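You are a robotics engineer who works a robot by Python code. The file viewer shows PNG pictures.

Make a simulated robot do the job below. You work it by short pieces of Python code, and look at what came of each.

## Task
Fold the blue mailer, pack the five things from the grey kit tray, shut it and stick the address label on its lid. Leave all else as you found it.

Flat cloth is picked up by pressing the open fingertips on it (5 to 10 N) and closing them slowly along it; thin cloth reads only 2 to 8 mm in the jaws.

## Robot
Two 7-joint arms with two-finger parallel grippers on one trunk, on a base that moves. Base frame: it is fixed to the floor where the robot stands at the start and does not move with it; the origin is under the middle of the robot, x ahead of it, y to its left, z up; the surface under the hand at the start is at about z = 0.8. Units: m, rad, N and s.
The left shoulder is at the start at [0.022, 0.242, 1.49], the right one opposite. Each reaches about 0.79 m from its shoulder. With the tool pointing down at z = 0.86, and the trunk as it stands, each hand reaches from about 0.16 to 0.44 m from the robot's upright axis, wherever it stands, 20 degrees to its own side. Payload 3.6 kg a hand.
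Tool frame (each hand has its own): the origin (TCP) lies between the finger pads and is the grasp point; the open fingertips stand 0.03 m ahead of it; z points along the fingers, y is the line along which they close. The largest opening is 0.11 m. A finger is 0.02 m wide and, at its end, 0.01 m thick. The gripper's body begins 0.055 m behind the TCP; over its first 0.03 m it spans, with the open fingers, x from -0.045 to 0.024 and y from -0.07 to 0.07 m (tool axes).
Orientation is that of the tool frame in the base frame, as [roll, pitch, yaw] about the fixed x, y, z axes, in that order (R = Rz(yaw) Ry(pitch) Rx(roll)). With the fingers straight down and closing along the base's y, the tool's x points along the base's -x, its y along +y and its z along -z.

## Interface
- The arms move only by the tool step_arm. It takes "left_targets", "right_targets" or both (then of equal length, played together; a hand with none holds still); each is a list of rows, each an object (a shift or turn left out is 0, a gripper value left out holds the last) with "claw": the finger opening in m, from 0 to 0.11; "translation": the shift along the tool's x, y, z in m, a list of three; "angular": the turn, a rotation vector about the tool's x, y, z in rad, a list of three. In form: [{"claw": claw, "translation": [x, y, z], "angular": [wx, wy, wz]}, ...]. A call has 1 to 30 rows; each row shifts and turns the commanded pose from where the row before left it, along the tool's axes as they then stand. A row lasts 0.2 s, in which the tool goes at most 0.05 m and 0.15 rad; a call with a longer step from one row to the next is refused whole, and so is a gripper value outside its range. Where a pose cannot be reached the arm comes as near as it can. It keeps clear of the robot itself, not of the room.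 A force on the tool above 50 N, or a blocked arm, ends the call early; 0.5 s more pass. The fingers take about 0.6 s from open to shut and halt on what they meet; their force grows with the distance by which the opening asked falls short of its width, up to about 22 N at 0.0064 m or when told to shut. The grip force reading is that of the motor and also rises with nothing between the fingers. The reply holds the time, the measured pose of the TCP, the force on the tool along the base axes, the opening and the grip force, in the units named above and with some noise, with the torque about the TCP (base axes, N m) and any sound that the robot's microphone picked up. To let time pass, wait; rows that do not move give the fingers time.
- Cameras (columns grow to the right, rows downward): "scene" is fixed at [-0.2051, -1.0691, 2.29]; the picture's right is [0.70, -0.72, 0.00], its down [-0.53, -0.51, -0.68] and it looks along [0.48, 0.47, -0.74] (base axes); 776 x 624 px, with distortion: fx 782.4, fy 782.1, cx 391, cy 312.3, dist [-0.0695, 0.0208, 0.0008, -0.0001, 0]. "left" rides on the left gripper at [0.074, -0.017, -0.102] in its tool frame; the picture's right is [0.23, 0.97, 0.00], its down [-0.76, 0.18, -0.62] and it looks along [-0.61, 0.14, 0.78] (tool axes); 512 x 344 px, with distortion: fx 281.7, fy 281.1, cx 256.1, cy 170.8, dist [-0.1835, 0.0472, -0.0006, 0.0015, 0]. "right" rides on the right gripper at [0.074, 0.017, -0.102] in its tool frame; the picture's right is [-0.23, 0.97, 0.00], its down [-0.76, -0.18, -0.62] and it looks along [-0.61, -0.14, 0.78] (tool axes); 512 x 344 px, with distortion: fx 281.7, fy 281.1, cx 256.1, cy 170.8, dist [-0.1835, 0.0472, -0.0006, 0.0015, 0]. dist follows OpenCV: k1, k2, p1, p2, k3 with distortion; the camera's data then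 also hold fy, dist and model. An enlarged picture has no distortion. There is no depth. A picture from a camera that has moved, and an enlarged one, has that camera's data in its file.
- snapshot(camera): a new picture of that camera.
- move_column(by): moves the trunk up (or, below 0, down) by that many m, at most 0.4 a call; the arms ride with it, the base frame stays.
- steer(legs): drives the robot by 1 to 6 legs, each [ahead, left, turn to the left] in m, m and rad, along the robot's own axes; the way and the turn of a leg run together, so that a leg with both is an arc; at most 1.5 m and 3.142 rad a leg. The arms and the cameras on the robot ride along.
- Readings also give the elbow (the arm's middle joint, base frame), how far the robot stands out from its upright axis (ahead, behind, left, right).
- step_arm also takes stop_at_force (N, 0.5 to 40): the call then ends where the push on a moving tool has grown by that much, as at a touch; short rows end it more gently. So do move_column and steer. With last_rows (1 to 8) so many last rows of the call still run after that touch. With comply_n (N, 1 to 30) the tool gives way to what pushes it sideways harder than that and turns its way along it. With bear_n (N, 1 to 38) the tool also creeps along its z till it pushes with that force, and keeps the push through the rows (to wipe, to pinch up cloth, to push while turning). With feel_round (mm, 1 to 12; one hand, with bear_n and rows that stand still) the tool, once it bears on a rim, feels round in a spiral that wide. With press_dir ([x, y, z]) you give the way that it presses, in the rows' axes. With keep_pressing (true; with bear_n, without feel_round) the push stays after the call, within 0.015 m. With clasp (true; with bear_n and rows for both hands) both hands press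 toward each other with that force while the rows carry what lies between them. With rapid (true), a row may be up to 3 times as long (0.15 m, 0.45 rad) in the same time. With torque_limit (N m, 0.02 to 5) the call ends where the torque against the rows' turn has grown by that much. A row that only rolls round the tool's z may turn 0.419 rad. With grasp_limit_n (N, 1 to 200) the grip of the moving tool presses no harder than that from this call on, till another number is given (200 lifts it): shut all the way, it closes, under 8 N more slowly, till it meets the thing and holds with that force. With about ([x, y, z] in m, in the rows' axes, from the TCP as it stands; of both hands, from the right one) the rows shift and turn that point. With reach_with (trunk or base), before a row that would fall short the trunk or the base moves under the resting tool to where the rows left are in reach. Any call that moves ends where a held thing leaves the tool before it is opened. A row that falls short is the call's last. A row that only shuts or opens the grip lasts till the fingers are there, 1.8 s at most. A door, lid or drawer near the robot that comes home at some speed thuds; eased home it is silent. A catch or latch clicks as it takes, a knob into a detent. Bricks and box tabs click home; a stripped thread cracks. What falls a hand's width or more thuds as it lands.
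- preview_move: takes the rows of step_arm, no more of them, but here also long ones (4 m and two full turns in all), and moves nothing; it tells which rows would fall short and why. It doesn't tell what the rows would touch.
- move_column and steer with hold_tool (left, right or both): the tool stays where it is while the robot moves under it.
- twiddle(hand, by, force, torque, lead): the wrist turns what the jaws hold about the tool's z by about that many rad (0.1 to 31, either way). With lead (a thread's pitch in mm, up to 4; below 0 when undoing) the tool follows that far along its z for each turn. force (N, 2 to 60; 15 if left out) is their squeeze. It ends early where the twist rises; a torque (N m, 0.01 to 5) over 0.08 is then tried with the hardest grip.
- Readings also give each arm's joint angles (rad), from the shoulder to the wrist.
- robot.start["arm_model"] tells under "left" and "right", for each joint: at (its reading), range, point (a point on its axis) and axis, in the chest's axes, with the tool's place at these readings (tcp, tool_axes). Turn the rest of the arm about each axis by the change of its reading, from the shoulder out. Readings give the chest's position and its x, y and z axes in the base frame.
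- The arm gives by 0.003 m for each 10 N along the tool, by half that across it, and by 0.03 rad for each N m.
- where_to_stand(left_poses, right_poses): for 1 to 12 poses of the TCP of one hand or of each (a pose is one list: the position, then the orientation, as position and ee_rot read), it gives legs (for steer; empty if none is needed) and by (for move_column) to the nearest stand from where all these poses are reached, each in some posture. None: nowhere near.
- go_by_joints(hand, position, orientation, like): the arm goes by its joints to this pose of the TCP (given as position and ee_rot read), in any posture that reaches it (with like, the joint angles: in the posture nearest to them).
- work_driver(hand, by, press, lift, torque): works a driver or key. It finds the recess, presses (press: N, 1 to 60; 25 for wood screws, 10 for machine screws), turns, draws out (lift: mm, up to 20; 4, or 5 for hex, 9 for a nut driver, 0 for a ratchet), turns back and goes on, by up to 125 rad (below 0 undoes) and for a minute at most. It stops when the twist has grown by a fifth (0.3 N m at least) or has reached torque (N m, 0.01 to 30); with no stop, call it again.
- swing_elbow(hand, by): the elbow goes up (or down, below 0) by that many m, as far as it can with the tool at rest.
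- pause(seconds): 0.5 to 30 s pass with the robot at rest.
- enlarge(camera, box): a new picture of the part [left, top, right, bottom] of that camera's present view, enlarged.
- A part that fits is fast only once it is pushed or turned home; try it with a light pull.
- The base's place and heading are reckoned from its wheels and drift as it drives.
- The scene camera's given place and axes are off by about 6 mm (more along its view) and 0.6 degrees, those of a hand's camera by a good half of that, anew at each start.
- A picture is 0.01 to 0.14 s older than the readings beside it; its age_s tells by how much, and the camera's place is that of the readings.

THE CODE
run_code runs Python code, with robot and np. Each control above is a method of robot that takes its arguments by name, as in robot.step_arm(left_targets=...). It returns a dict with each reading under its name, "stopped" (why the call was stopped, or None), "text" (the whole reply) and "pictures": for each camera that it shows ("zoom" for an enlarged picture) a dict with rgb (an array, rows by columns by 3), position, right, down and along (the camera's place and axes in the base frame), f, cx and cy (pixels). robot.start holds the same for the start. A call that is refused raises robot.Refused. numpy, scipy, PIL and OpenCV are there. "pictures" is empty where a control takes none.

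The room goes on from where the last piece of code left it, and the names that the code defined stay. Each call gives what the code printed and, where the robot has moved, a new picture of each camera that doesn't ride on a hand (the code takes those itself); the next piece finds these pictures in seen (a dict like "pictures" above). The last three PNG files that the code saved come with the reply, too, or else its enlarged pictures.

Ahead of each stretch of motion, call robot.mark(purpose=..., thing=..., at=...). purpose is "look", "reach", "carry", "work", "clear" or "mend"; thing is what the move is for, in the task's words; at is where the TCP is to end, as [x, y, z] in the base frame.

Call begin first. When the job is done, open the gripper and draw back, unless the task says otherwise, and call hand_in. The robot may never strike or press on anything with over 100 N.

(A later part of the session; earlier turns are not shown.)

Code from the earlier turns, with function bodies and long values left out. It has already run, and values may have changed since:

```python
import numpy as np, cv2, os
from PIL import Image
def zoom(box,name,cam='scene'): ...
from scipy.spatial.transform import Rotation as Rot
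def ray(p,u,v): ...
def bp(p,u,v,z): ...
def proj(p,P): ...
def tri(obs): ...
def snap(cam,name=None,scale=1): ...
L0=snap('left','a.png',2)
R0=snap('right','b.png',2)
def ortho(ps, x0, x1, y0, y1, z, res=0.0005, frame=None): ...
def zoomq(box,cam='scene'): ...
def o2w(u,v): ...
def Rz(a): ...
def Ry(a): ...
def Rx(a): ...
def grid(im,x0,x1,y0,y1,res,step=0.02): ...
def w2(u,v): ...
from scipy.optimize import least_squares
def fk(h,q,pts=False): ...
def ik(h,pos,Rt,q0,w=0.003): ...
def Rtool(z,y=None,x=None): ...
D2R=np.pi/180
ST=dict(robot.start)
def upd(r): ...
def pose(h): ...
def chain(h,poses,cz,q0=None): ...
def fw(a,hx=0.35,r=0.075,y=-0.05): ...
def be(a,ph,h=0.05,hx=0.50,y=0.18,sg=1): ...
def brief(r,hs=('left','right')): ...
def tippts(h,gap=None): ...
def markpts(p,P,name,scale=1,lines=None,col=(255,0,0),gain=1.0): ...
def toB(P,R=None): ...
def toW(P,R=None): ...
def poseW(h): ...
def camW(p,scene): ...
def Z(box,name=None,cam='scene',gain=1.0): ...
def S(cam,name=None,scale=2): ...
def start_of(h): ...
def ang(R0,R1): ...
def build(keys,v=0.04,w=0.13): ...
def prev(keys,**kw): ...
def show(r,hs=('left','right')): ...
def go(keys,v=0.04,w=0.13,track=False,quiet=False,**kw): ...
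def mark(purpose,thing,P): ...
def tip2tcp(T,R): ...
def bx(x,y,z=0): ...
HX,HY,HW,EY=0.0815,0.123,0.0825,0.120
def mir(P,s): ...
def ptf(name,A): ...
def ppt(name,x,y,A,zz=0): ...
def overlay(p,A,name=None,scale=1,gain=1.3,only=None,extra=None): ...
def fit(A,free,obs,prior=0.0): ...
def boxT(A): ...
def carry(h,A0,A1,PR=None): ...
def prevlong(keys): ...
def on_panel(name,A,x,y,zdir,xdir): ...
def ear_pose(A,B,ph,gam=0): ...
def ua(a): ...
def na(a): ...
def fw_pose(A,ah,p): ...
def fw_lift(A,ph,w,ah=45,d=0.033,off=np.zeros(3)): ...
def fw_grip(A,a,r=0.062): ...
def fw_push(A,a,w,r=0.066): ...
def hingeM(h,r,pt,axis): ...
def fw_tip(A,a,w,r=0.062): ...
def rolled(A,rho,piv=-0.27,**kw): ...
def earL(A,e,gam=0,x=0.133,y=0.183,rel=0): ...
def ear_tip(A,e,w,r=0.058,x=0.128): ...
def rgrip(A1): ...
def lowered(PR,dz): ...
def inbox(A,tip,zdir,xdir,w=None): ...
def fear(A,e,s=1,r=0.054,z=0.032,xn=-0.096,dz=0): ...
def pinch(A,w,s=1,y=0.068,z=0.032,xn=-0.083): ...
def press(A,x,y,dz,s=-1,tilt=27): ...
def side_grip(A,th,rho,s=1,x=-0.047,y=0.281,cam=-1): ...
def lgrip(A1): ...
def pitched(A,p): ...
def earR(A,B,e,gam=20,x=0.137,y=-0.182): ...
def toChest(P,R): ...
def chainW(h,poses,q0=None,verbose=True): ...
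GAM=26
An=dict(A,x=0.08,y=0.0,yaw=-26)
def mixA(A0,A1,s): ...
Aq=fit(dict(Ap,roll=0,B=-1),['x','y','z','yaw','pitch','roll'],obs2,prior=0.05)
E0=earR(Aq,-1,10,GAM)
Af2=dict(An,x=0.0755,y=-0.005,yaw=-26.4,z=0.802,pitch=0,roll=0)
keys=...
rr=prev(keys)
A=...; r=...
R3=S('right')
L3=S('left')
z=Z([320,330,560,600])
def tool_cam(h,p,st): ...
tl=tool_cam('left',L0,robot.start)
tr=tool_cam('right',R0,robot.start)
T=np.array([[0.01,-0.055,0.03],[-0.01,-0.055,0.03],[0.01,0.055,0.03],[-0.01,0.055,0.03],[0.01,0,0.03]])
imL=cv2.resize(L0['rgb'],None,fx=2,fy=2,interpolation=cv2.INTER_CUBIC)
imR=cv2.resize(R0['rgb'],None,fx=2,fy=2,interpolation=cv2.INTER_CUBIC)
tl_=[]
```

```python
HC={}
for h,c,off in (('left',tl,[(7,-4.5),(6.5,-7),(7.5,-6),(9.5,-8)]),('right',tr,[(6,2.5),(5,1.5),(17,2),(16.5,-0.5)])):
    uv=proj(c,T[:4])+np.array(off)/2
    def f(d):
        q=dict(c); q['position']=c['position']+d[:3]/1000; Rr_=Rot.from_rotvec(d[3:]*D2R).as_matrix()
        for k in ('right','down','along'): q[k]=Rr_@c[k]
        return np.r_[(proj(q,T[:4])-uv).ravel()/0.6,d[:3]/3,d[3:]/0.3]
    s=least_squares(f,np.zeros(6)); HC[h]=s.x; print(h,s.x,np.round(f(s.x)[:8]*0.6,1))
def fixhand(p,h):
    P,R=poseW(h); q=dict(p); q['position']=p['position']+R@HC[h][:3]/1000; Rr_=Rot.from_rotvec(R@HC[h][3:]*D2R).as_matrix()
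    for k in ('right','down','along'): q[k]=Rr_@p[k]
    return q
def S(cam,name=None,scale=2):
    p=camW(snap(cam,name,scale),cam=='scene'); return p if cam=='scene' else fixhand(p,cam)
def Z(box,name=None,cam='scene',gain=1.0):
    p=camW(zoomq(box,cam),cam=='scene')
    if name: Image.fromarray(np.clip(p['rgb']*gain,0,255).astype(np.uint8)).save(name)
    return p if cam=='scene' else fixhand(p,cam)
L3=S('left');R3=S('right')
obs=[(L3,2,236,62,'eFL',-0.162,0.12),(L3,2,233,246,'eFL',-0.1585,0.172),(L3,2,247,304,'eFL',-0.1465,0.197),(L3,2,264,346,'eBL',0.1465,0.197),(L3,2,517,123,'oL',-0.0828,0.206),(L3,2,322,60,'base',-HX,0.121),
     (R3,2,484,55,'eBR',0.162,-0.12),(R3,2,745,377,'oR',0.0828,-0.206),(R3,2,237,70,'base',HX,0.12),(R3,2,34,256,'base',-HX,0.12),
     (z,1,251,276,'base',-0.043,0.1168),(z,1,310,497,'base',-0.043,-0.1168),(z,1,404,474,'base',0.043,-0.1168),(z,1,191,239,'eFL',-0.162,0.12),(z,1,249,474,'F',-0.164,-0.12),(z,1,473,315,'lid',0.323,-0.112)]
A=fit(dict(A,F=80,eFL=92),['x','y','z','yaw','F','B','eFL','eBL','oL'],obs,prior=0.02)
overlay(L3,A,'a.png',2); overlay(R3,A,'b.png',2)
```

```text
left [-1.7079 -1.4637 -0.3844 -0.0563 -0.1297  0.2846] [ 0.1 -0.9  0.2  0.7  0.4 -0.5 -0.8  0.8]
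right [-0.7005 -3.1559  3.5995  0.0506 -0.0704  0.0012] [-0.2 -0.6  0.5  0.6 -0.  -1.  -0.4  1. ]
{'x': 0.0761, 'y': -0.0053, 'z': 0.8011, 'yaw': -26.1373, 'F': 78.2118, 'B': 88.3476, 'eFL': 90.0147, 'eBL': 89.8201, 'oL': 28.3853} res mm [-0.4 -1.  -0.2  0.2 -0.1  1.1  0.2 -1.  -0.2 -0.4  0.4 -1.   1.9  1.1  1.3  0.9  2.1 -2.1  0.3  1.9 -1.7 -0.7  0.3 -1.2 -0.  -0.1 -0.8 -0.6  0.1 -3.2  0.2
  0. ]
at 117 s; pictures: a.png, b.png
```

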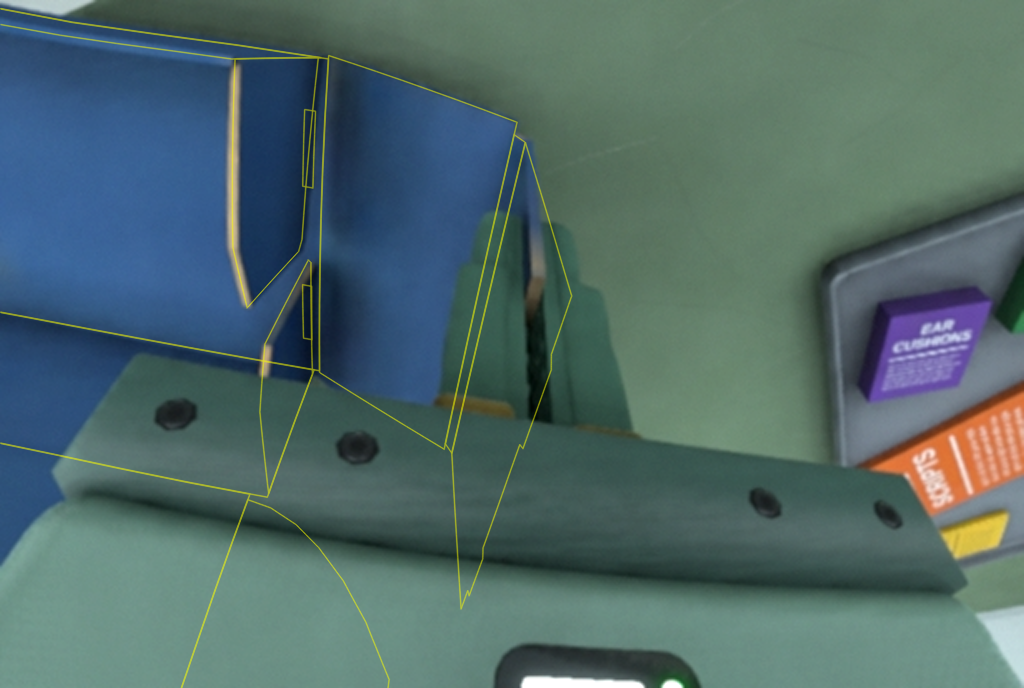

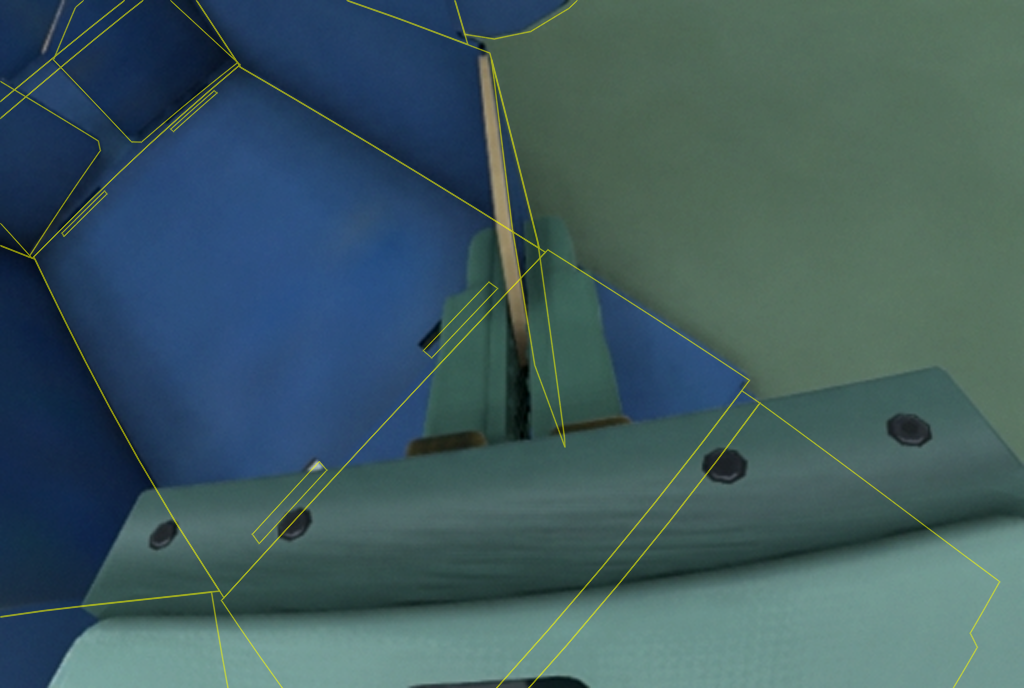

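```python
A['z']=0.802
def strad(A,y,zz,gap,tilt,s=1,x=-0.005,fwd=10):
    t=tilt*D2R; f=fwd*D2R
    d=np.array([0,-s*np.sin(t),-np.cos(t)]); c=np.array([0,-s*np.cos(t),np.sin(t)])
    tip=np.array([x,s*y,zz])+gap/2*c; d=d*np.cos(f)+np.array([np.sin(f),0,0])
    return inbox(A,tip,d,[-1,0,0],gap)
def strad_arc(A,ab,tilt,s=1,r=0.06,**kw):
    a=ab*D2R; up=np.array([0.1165+r*np.cos(a),0.082+r*np.sin(a)])+0.0013*np.array([np.sin(a),-np.cos(a)])
    t=tilt*D2R; gap=(0.1243-up[0])/np.cos(t)
    return strad(A,0.1243,up[1]-gap*np.sin(t),gap,tilt,s,**kw)
P,R=poseW('left')
k_rel=[dict(left=(P,R,0.03),n=2),dict(left=(P+[0,0,0.062],R,0.04),n=2),
       dict(left=strad(A,0.275,0.13,0.085,22,x=-0.04,fwd=4)),dict(left=strad(A,0.28,0.05,0.11,45,x=-0.01))]
k_up=[dict(left=strad(A,y,0.045,0.11,45)) for y in (0.25,0.225,0.2,0.18)]+[dict(left=strad(A,0.16,0.048,0.102,44)),dict(left=strad(A,0.14,0.052,0.093,43)),dict(left=strad_arc(A,155,42))]
k_dn=[dict(left=strad_arc(A,ab,t)) for ab,t in ((163,37),(172,31),(181,25),(192,19),(204,13),(216,7),(228,2),(240,0),(250,0),(258,0),(264,0))]
print([np.round(k['left'][2],3) for k in k_up+k_dn])
rr=prevlong(k_rel+k_up+k_dn)
if 'every row is in reach' in rr['text']:
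    mark('reach','blue mailer left wall',k_rel[-1]['left'][0])
    r=go(k_rel)
    A.update(oL=42,sL=28,iL=28)
    L3=S('left'); overlay(L3,A,'a.png',2)
    z=Z([320,330,560,600]); overlay(z,A,'c.png')
```

```text
[np.float64(0.11), np.float64(0.11), np.float64(0.11), np.float64(0.11), np.float64(0.102), np.float64(0.093), np.float64(0.083), np.float64(0.081), np.float64(0.078), np.float64(0.075), np.float64(0.071), np.float64(0.065), np.float64(0.058), np.float64(0.049), np.float64(0.039), np.float64(0.03), np.float64(0.022), np.float64(0.015)]
rows 22 | every row is in reach
t 120.5 stopped: None
  > left joints allow a turn about the tool's z of: [3.316, -2.967]
  left p [0.1786 0.2397 0.9119] z [-0.15 -0.7  -0.7 ] F [-0.9  0.5 -1.1] T [-0.03  0.01  0.03] gap 0.1096 g 0.0 q [ 1.03  0.49 -0.77  0.73  2.29 -1.93  0.24]
at 120 s; pictures: scene, a.png, c.png
```

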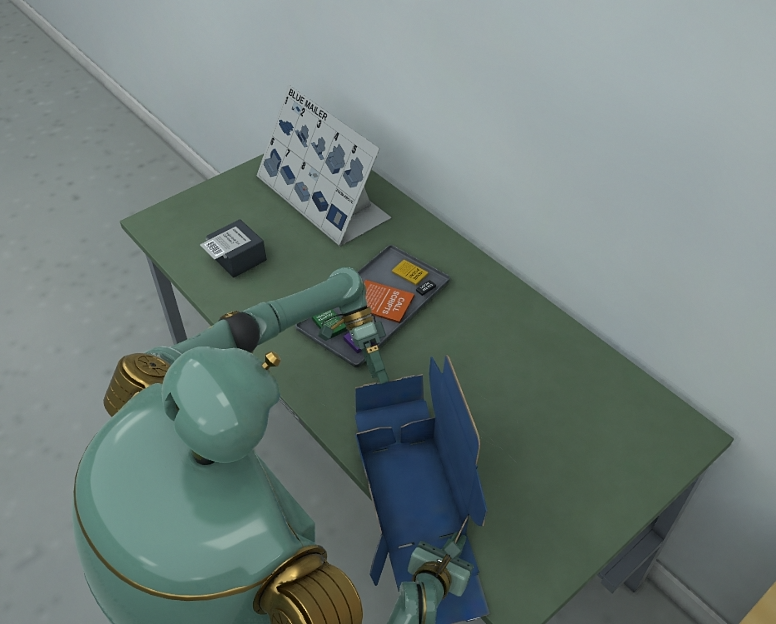

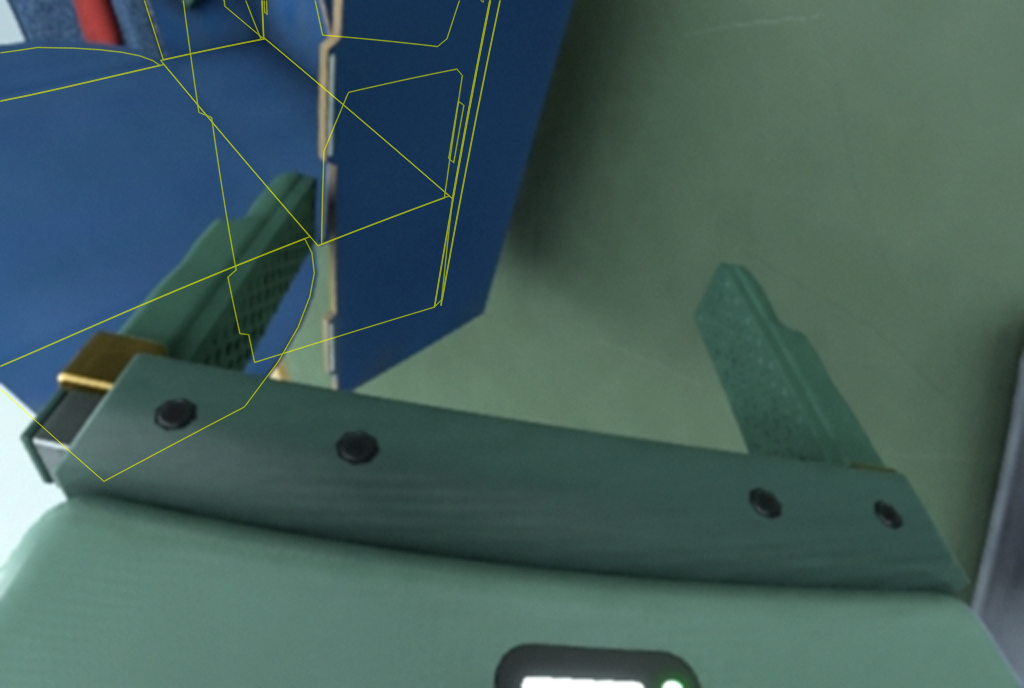

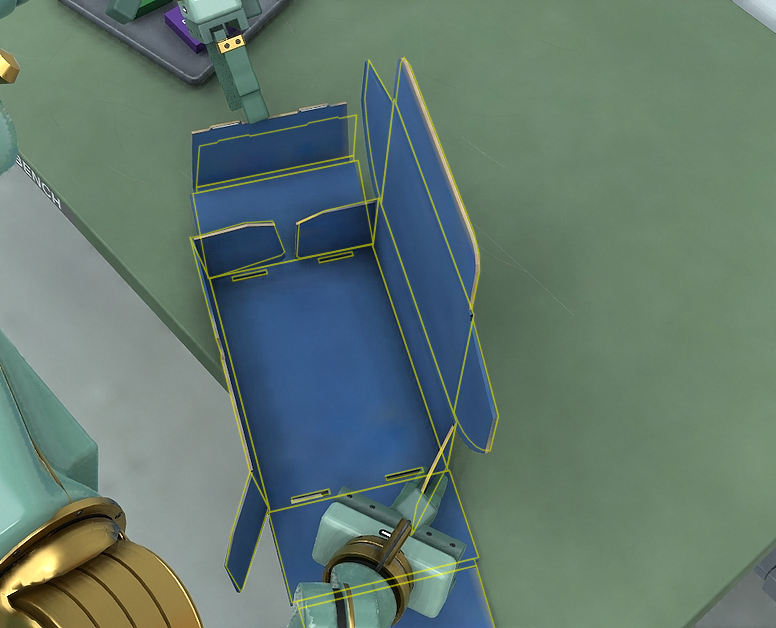

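```python
def stradUL(A,U,L,s=1,**kw):
    d=np.array(U)-np.array(L); return strad(A,L[0],L[1],float(np.hypot(*d)),np.degrees(np.arctan2(d[1],-d[0])),s,**kw)
UL=[((0.207,0.099),(0.274,0.029)),((0.18,0.103),(0.236,0.035)),((0.158,0.107),(0.208,0.041)),((0.138,0.107),(0.184,0.043)),((0.12,0.106),(0.163,0.048)),((0.10,0.107),(0.147,0.054)),((0.082,0.108),(0.134,0.056)),((0.064,0.106),(0.1243,0.055))]
keys=[dict(left=stradUL(A,U,L),n=2) for U,L in UL]+[dict(left=(None,None),n=2)]
rr=prev(keys)
if 'every row is in reach' in rr['text']:
    mark('work','blue mailer left wall',keys[-2]['left'][0])
    r=go(keys)
    A.update(oL=90,sL=33,iL=33)
    L3=S('left'); overlay(L3,A,'a.png',2); R3=S('right'); overlay(R3,A,'b.png',2)
    z=Z([335,385,455,480],'c.png',gain=1.5)
```

```text
rows 18 | every row is in reach
t 123.6 stopped: stopped in row 14 (left hand): the force on the tool passed its limit at 52 N (the readings are from after the stop); the commanded pose is now the measured one
  > left joints allow a turn about the tool's z of: [3.665, -2.967]
  > stops so far: 1, the hardest at 52 N
  > stopped in row 14 (left hand): the force on the tool passed its limit at 52 N (the readings are from after the stop); the commanded pose is now the measured one
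  left p [0.1381 0.1437 0.9194] z [-0.15 -0.69 -0.71] F [2.  2.5 3.3] T [ 0.15 -0.16  0.01] gap 0.0711 g 0.5 q [ 0.88  0.52 -0.8   1.23  2.14 -1.71  0.53]
at 124 s; hardest force stop 52 N; pictures: scene, a.png, b.png, c.png
```

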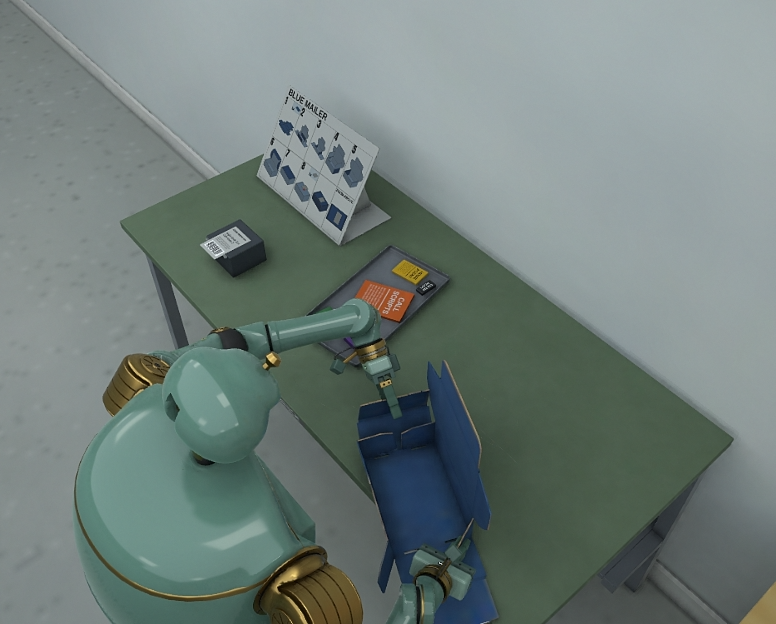

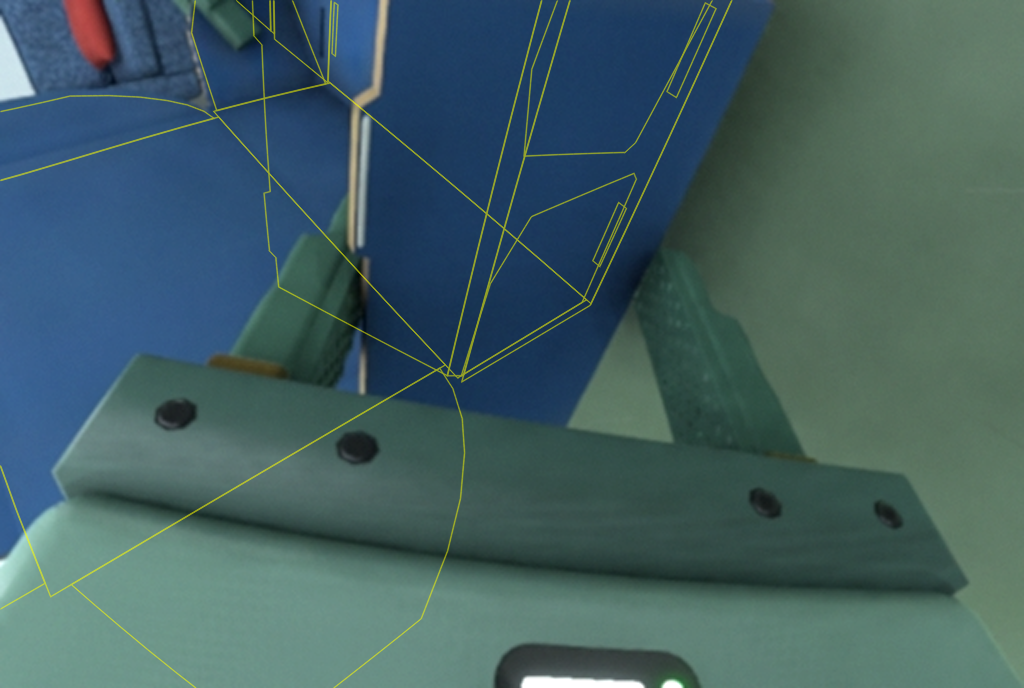

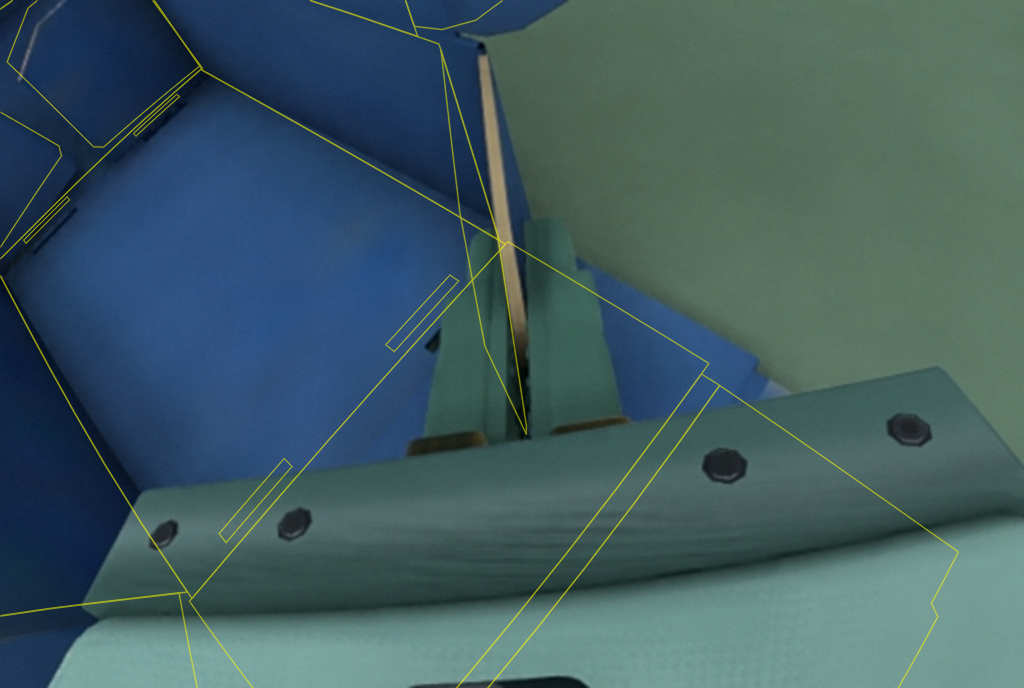

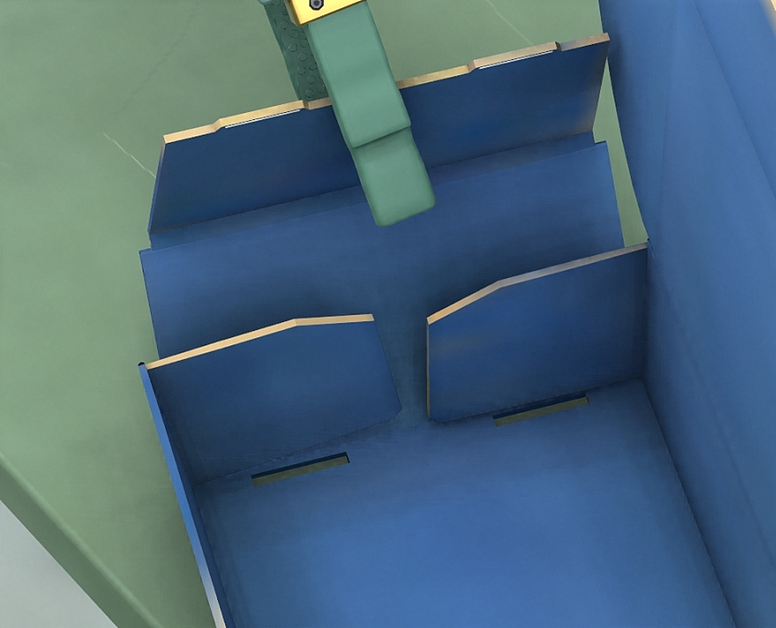

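```python
show(r,['right'])
obs=[(z,1,301,469,'base',-0.043,0.1168),(z,1,542,409,'base',0.043,0.1168),(z,1,148,366,'eFL',-0.162,0.12),(z,1,296,321,'eFL',-0.1585,0.172),(z,1,374,317,'eFL',-0.1465,0.197),(z,1,428,320,'eBL',0.1465,0.197),(z,1,646,244,'eBL',0.162,0.12),
 (z,1,140,252,'oL',-0.0828,0.206),(z,1,607,142,'oL',0.0828,0.206),(z,1,165,140,'iL',-0.0755,0.2935),(z,1,608,38,'iL',0.0755,0.2935),(z,1,150,231,'sL',-0.0785,0.2125),
 (R3,2,484,55,'eBR',0.162,-0.12),(R3,2,758,360,'oR',0.0828,-0.206),(R3,2,165,121,'base',0.043,0.1168),(R3,2,55,230,'base',-0.043,0.1168),(L3,2,365,258,'iL',0.027,0.2935)]
A2=fit(dict(A,oL=45,sL=30,iL=30,y=A['y']-0.01),['x','y','z','yaw','F','B','eFL','eBL','oL','sL','iL'],obs[:-1],prior=0.02)
overlay(L3,A2,'a.png',2); overlay(z,A2,'c.png',gain=1.5)
Rb,tb=boxT(A2); P,R=poseW('left'); g=ST['left_finger_gap']
for sy in (1,-1): print('tip',Rb.T@(P+R@np.array([0,sy*g/2,0.03])-tb))
print('spine',Rb.T@(ppt('oL',0,0.206,A2)-tb),'tip',Rb.T@(ppt('iL',0,0.2935,A2)-tb))
```

```text
t 123.6 stopped: stopped in row 14 (left hand): the force on the tool passed its limit at 52 N (the readings are from after the stop); the commanded pose is now the measured one
  > left joints allow a turn about the tool's z of: [3.665, -2.967]
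  > stops so far: 1, the hardest at 52 N
  > stopped in row 14 (left hand): the force on the tool passed its limit at 52 N (the readings are from after the stop); the commanded pose is now the measured one
  right p [ 0.0385 -0.1827  0.8578] z [ 0.86  0.29 -0.43] F [ 0.4 -3.4  0.6] T [ 0.29  0.02 -0.12] gap 0.0024 g 22.2 q [-0.26  0.29 -0.24  2.02  0.31 -0.54 -3.02]
{'x': 0.0719, 'y': -0.021, 'z': 0.8016, 'yaw': -23.9663, 'F': 80.5195, 'B': 91.7173, 'eFL': 90.4375, 'eBL': 88.4882, 'oL': 52.4424, 'sL': -0.7947, 'iL': 53.1664} res mm [ 0.2 -0.9 -0.2 -0.7 -0.8 -0.1  0.5  0.1  0.4 -0.3 -0.4  0.1  0.6 -0.5  0.6 -0.5  0.2 -0.7  1.  -0.1  1.  -0.5  0.2 -0.5  0.5  0.9  1.3 -0.4 -0.5  1.7 -0.7
  2.8]
tip [-0.0015  0.1823  0.0718]
tip [-0.0026  0.1311  0.1212]
spine [-0.      0.1736  0.0658] tip [0.     0.1569 0.1492]
at 124 s; pictures: a.png, c.png
```

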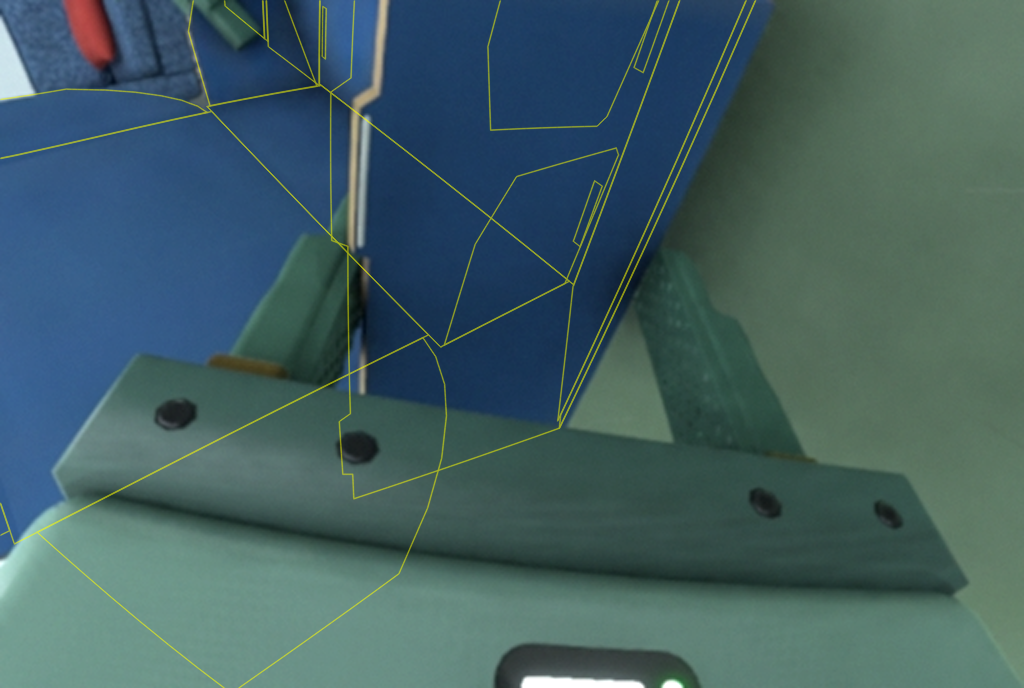

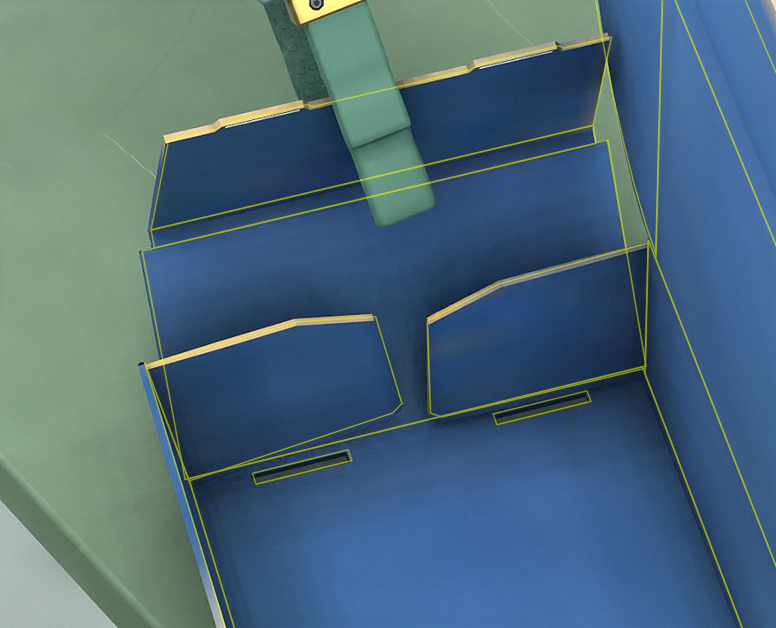

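```python
A=dict(A2,z=0.802)
def about_back(h,A,d,PR=None):
    P,R=poseW(h) if PR is None else PR; Rb,tb=boxT(A); o=Rb@np.array([HX,0,0])+tb; Q=Rot.from_rotvec(-Rb[:,1]*d*D2R).as_matrix()
    return o+Q@(P-o),Q@R
keys=[dict(left=strad(A,0.2,0.068,0.095,47),n=2),dict(left=strad(A,0.224,0.054,0.11,52),right=about_back('right',A,-3.2),n=3),dict(left=strad(A,0.22,0.028,0.11,55),n=3),dict(left=strad(A,0.192,0.026,0.11,55),n=3),dict(left=(None,None),n=2)]
rr=prev(keys)
if 'every row is in reach' in rr['text']:
    mark('mend','blue mailer left wall',keys[-2]['left'][0])
    r=go(keys)
    A.update(oL=33,B=88.5)
    L3=S('left'); overlay(L3,A,'a.png',2); R3=S('right'); overlay(R3,A,'b.png',2)
    z=Z([335,355,495,485]); overlay(z,A,'c.png',gain=1.5)
```

```text
rows 13 | every row is in reach
t 126.3 stopped: None
  > left joints allow a turn about the tool's z of: [3.491, -2.967]
  > right joints allow a turn about the tool's z of: [1.396, -2.443]
  > stops so far: 1, the hardest at 52 N
  left p [0.1378 0.1507 0.8893] z [-0.17 -0.82 -0.55] F [-0.3  0.4  0.2] T [-0.    0.01 -0.01] gap 0.1097 g 0.0 q [ 0.83  0.46 -0.72  0.98  2.3  -1.75  0.33]
  right p [ 0.0398 -0.1818  0.8629] z [ 0.83  0.31 -0.46] F [-0.   0.1  0.3] T [0.28 0.06 0.04] gap 0.0024 g 21.9 q [-0.22  0.37 -0.29  2.04  0.32 -0.62 -2.87]
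at 126 s; pictures: scene, a.png, b.png, c.png
```

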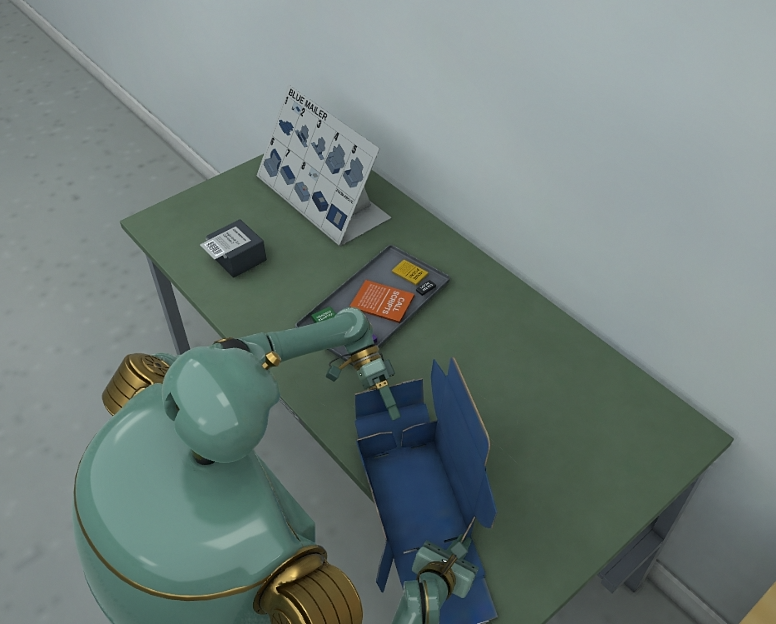

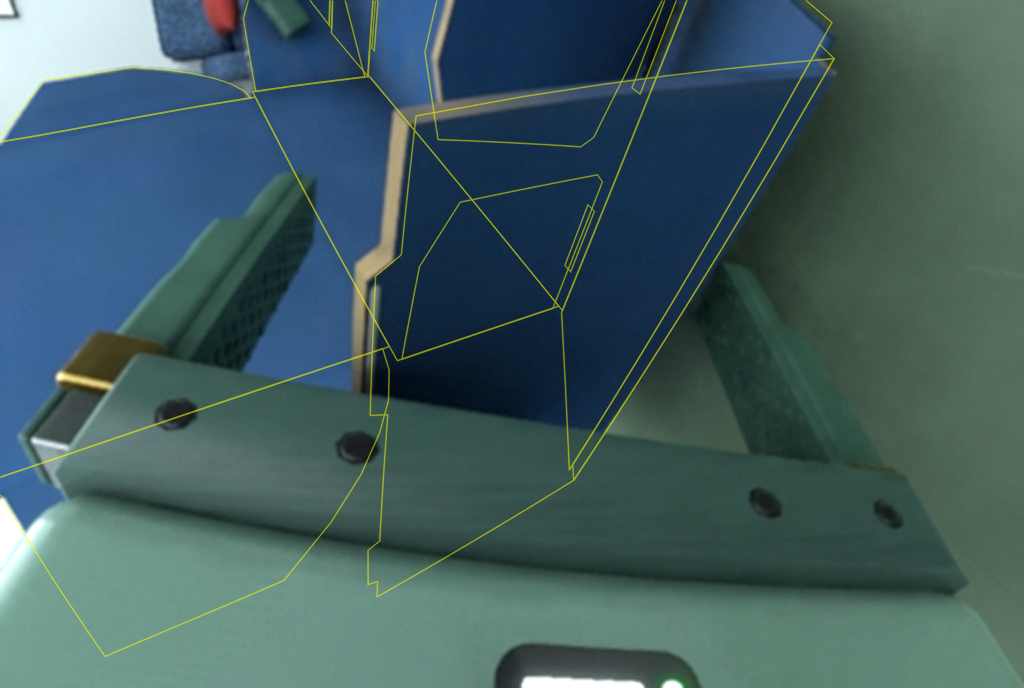

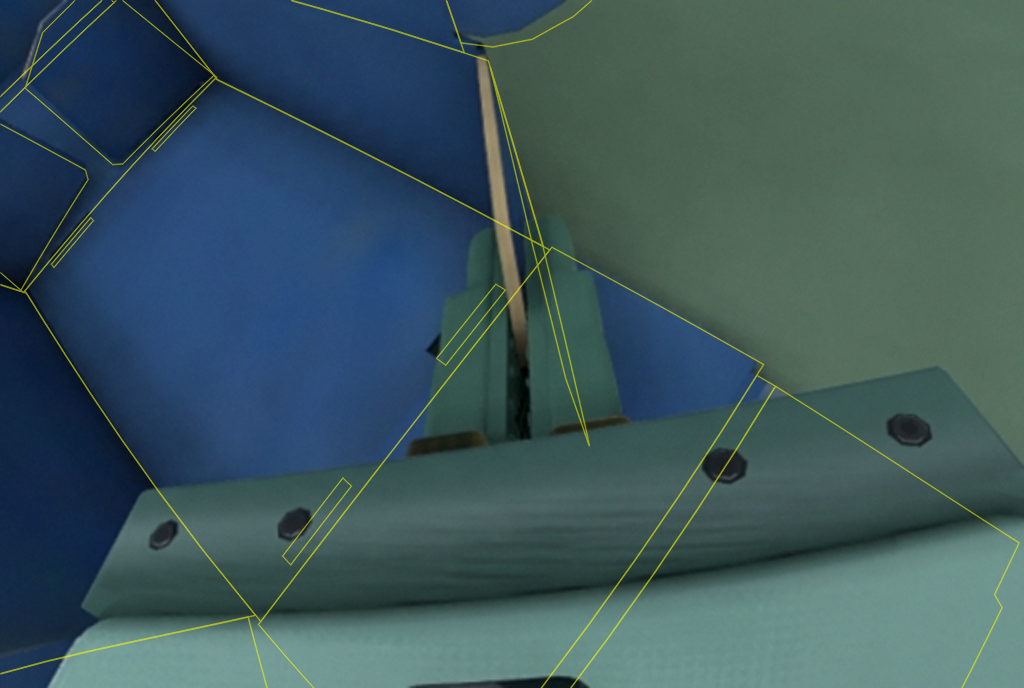

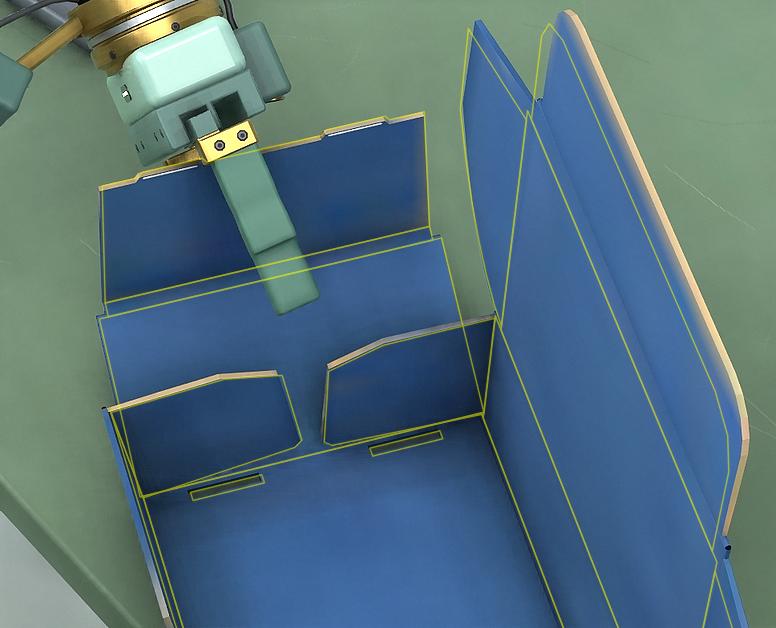

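```python
def Ltip(th,r=0.066):
    a=th*D2R; return (HY+r*np.cos(a)+0.002*np.sin(a), r*np.sin(a)-0.002*np.cos(a))
keys=[dict(left=strad(A,*Ltip(t),0.11,55)) for t in np.linspace(30,90,13)]+[dict(left=(None,None),n=2)]
mark('work','blue mailer left wall',keys[-2]['left'][0])
r=go(keys,stop_at_force=8); show(r,['right'])
A.update(oL=89,B=87)
L3=S('left'); overlay(L3,A,'a.png',2); R3=S('right'); overlay(R3,A,'b.png',2)
z=Z([335,355,495,485]); overlay(z,A,'c.png',gain=1.5)
```

```text
t 130.1 stopped: None
  > left joints allow a turn about the tool's z of: [3.84, -2.967]
  > stops so far: 1, the hardest at 52 N
  left p [0.1087 0.092  0.9297] z [-0.17 -0.8  -0.57] F [0.7 5.8 0.8] T [ 0.34 -0.06 -0.03] gap 0.1097 g 0.2 q [ 0.79  0.49 -0.78  1.32  2.2  -1.61  0.56]
t 130.1 stopped: None
  > left joints allow a turn about the tool's z of: [3.84, -2.967]
  > stops so far: 1, the hardest at 52 N
  right p [ 0.0402 -0.1844  0.8626] z [ 0.83  0.3  -0.47] F [-0.2 -4.8 -0.6] T [ 0.28  0.03 -0.24] gap 0.0024 g 21.7 q [-0.22  0.36 -0.28  2.04  0.31 -0.62 -2.87]
at 130 s; pictures: scene, a.png, b.png, c.png
```

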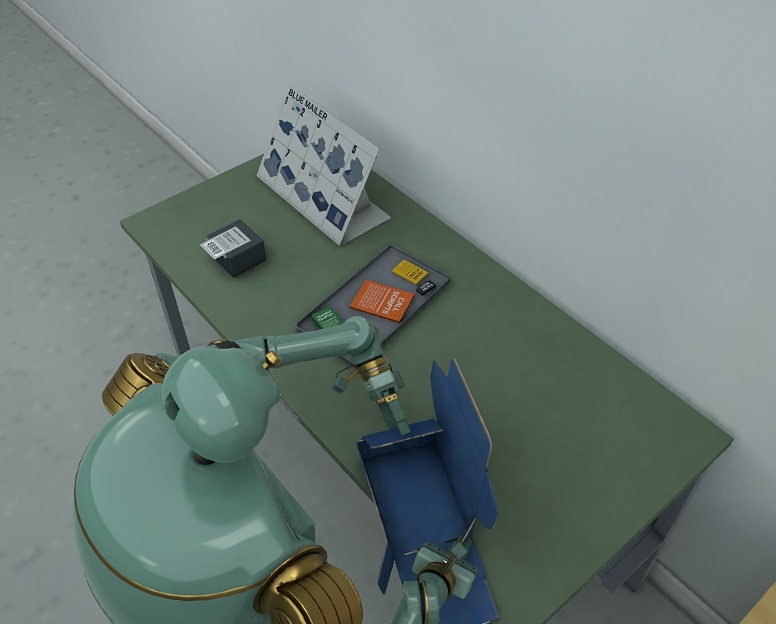

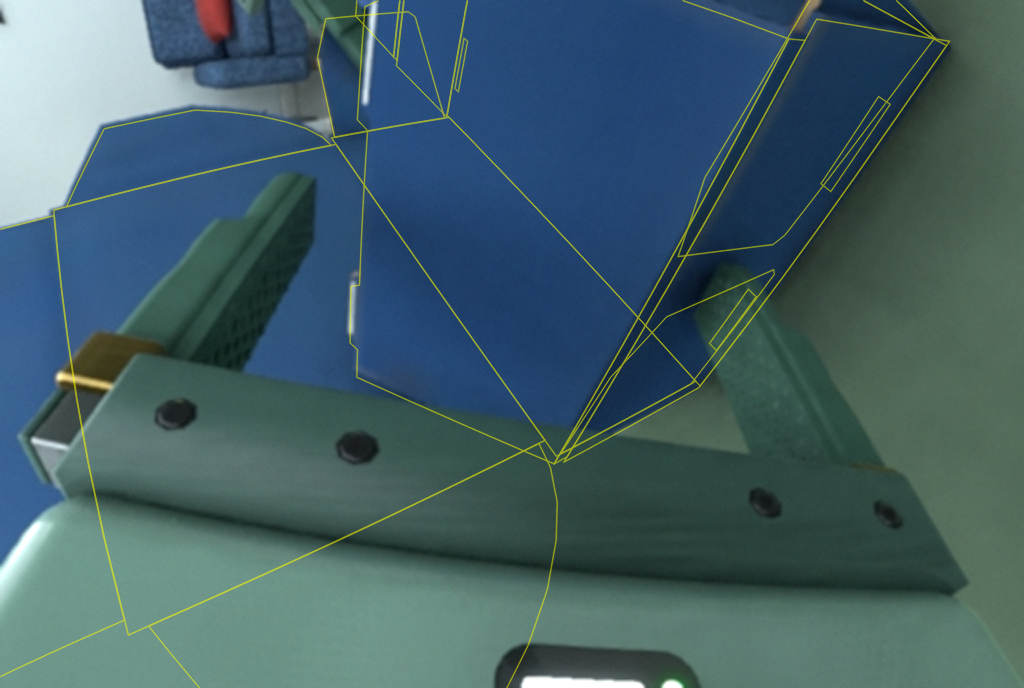

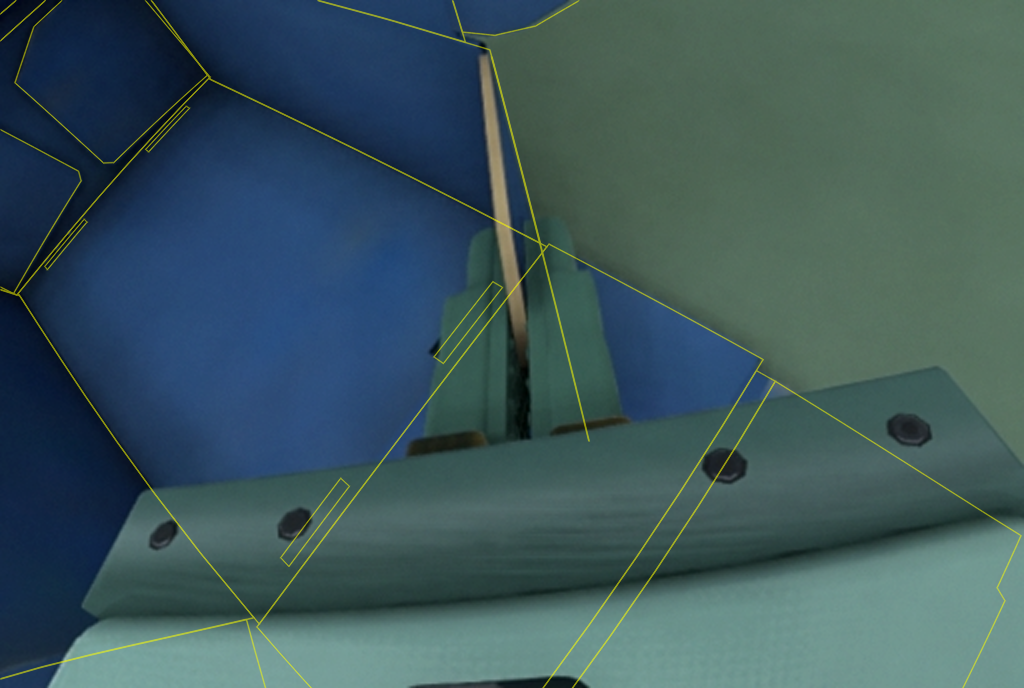

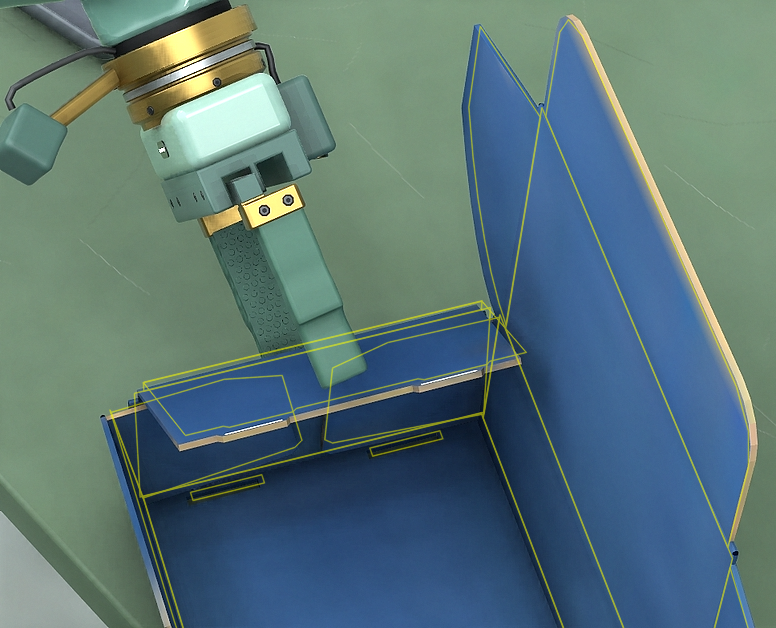

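```python
def strad_arc(A,ab,tilt,s=1,r=0.058,hy=0.121,hz=0.087,yl=0.1258,**kw):
    a=ab*D2R; up=np.array([hy+r*np.cos(a),hz+r*np.sin(a)])+0.0013*np.array([np.sin(a),-np.cos(a)])
    t=tilt*D2R; gap=(yl-up[0])/np.cos(t)
    return strad(A,yl,up[1]-gap*np.sin(t),gap,tilt,s,**kw)
seq=((143,48),(152,42),(162,36),(172,30),(182,24),(193,18),(204,12),(215,7),(226,3),(236,0),(245,0))
keys=[dict(left=strad_arc(A,ab,t),n=2 if i<1 else 1) for i,(ab,t) in enumerate(seq)]+[dict(left=(None,None),n=2)]
print([(round(float(k['left'][2]),3)) for k in keys[:-1]])
rr=prev(keys)
if 'every row is in reach' in rr['text']:
    mark('work','blue mailer left inner wall',keys[-2]['left'][0])
    r=go(keys,stop_at_force=15); show(r,['right'])
    A.update(oL=90,sL=20,iL=135)
    L3=S('left'); overlay(L3,A,'a.png',2); R3=S('right','b.png')
    z=Z([335,385,455,480],'c.png',gain=1.5)
```

```text
[0.075, 0.075, 0.074, 0.072, 0.069, 0.065, 0.06, 0.053, 0.046, 0.038, 0.03]
rows 14 | every row is in reach
t 133.5 stopped: stopped in row 12 (left hand): the force on the tool changed by as much as was asked; the commanded pose now lies on the row's line, as far along as the tool got
  > left joints allow a turn about the tool's z of: [4.189, -1.92]
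  > stops so far: 1, the hardest at 52 N
  > stopped in row 12 (left hand): the force on the tool changed by as much as was asked; the commanded pose now lies on the row's line, as far along as the tool got
  left p [0.1054 0.0779 0.8837] z [ 0.14 -0.14 -0.98] F [1.8 5.  2. ] T [-0.01  0.05  0.13] gap 0.0389 g 14.9 q [ 0.95  0.42 -1.17  1.61  1.42 -1.74  1.17]
t 133.5 stopped: stopped in row 12 (left hand): the force on the tool changed by as much as was asked; the commanded pose now lies on the row's line, as far along as the tool got
  > left joints allow a turn about the tool's z of: [4.189, -1.92]
  > stops so far: 1, the hardest at 52 N
  > stopped in row 12 (left hand): the force on the tool changed by as much as was asked; the commanded pose now lies on the row's line, as far along as the tool got
  right p [ 0.0376 -0.1842  0.8605] z [ 0.83  0.3  -0.47] F [-1.4 -4.2  0.4] T [ 0.21  0.05 -0.19] gap 0.0024 g 21.8 q [-0.23  0.35 -0.28  2.04  0.3  -0.62 -2.86]
at 134 s; pictures: scene, a.png, b.png, c.png
```

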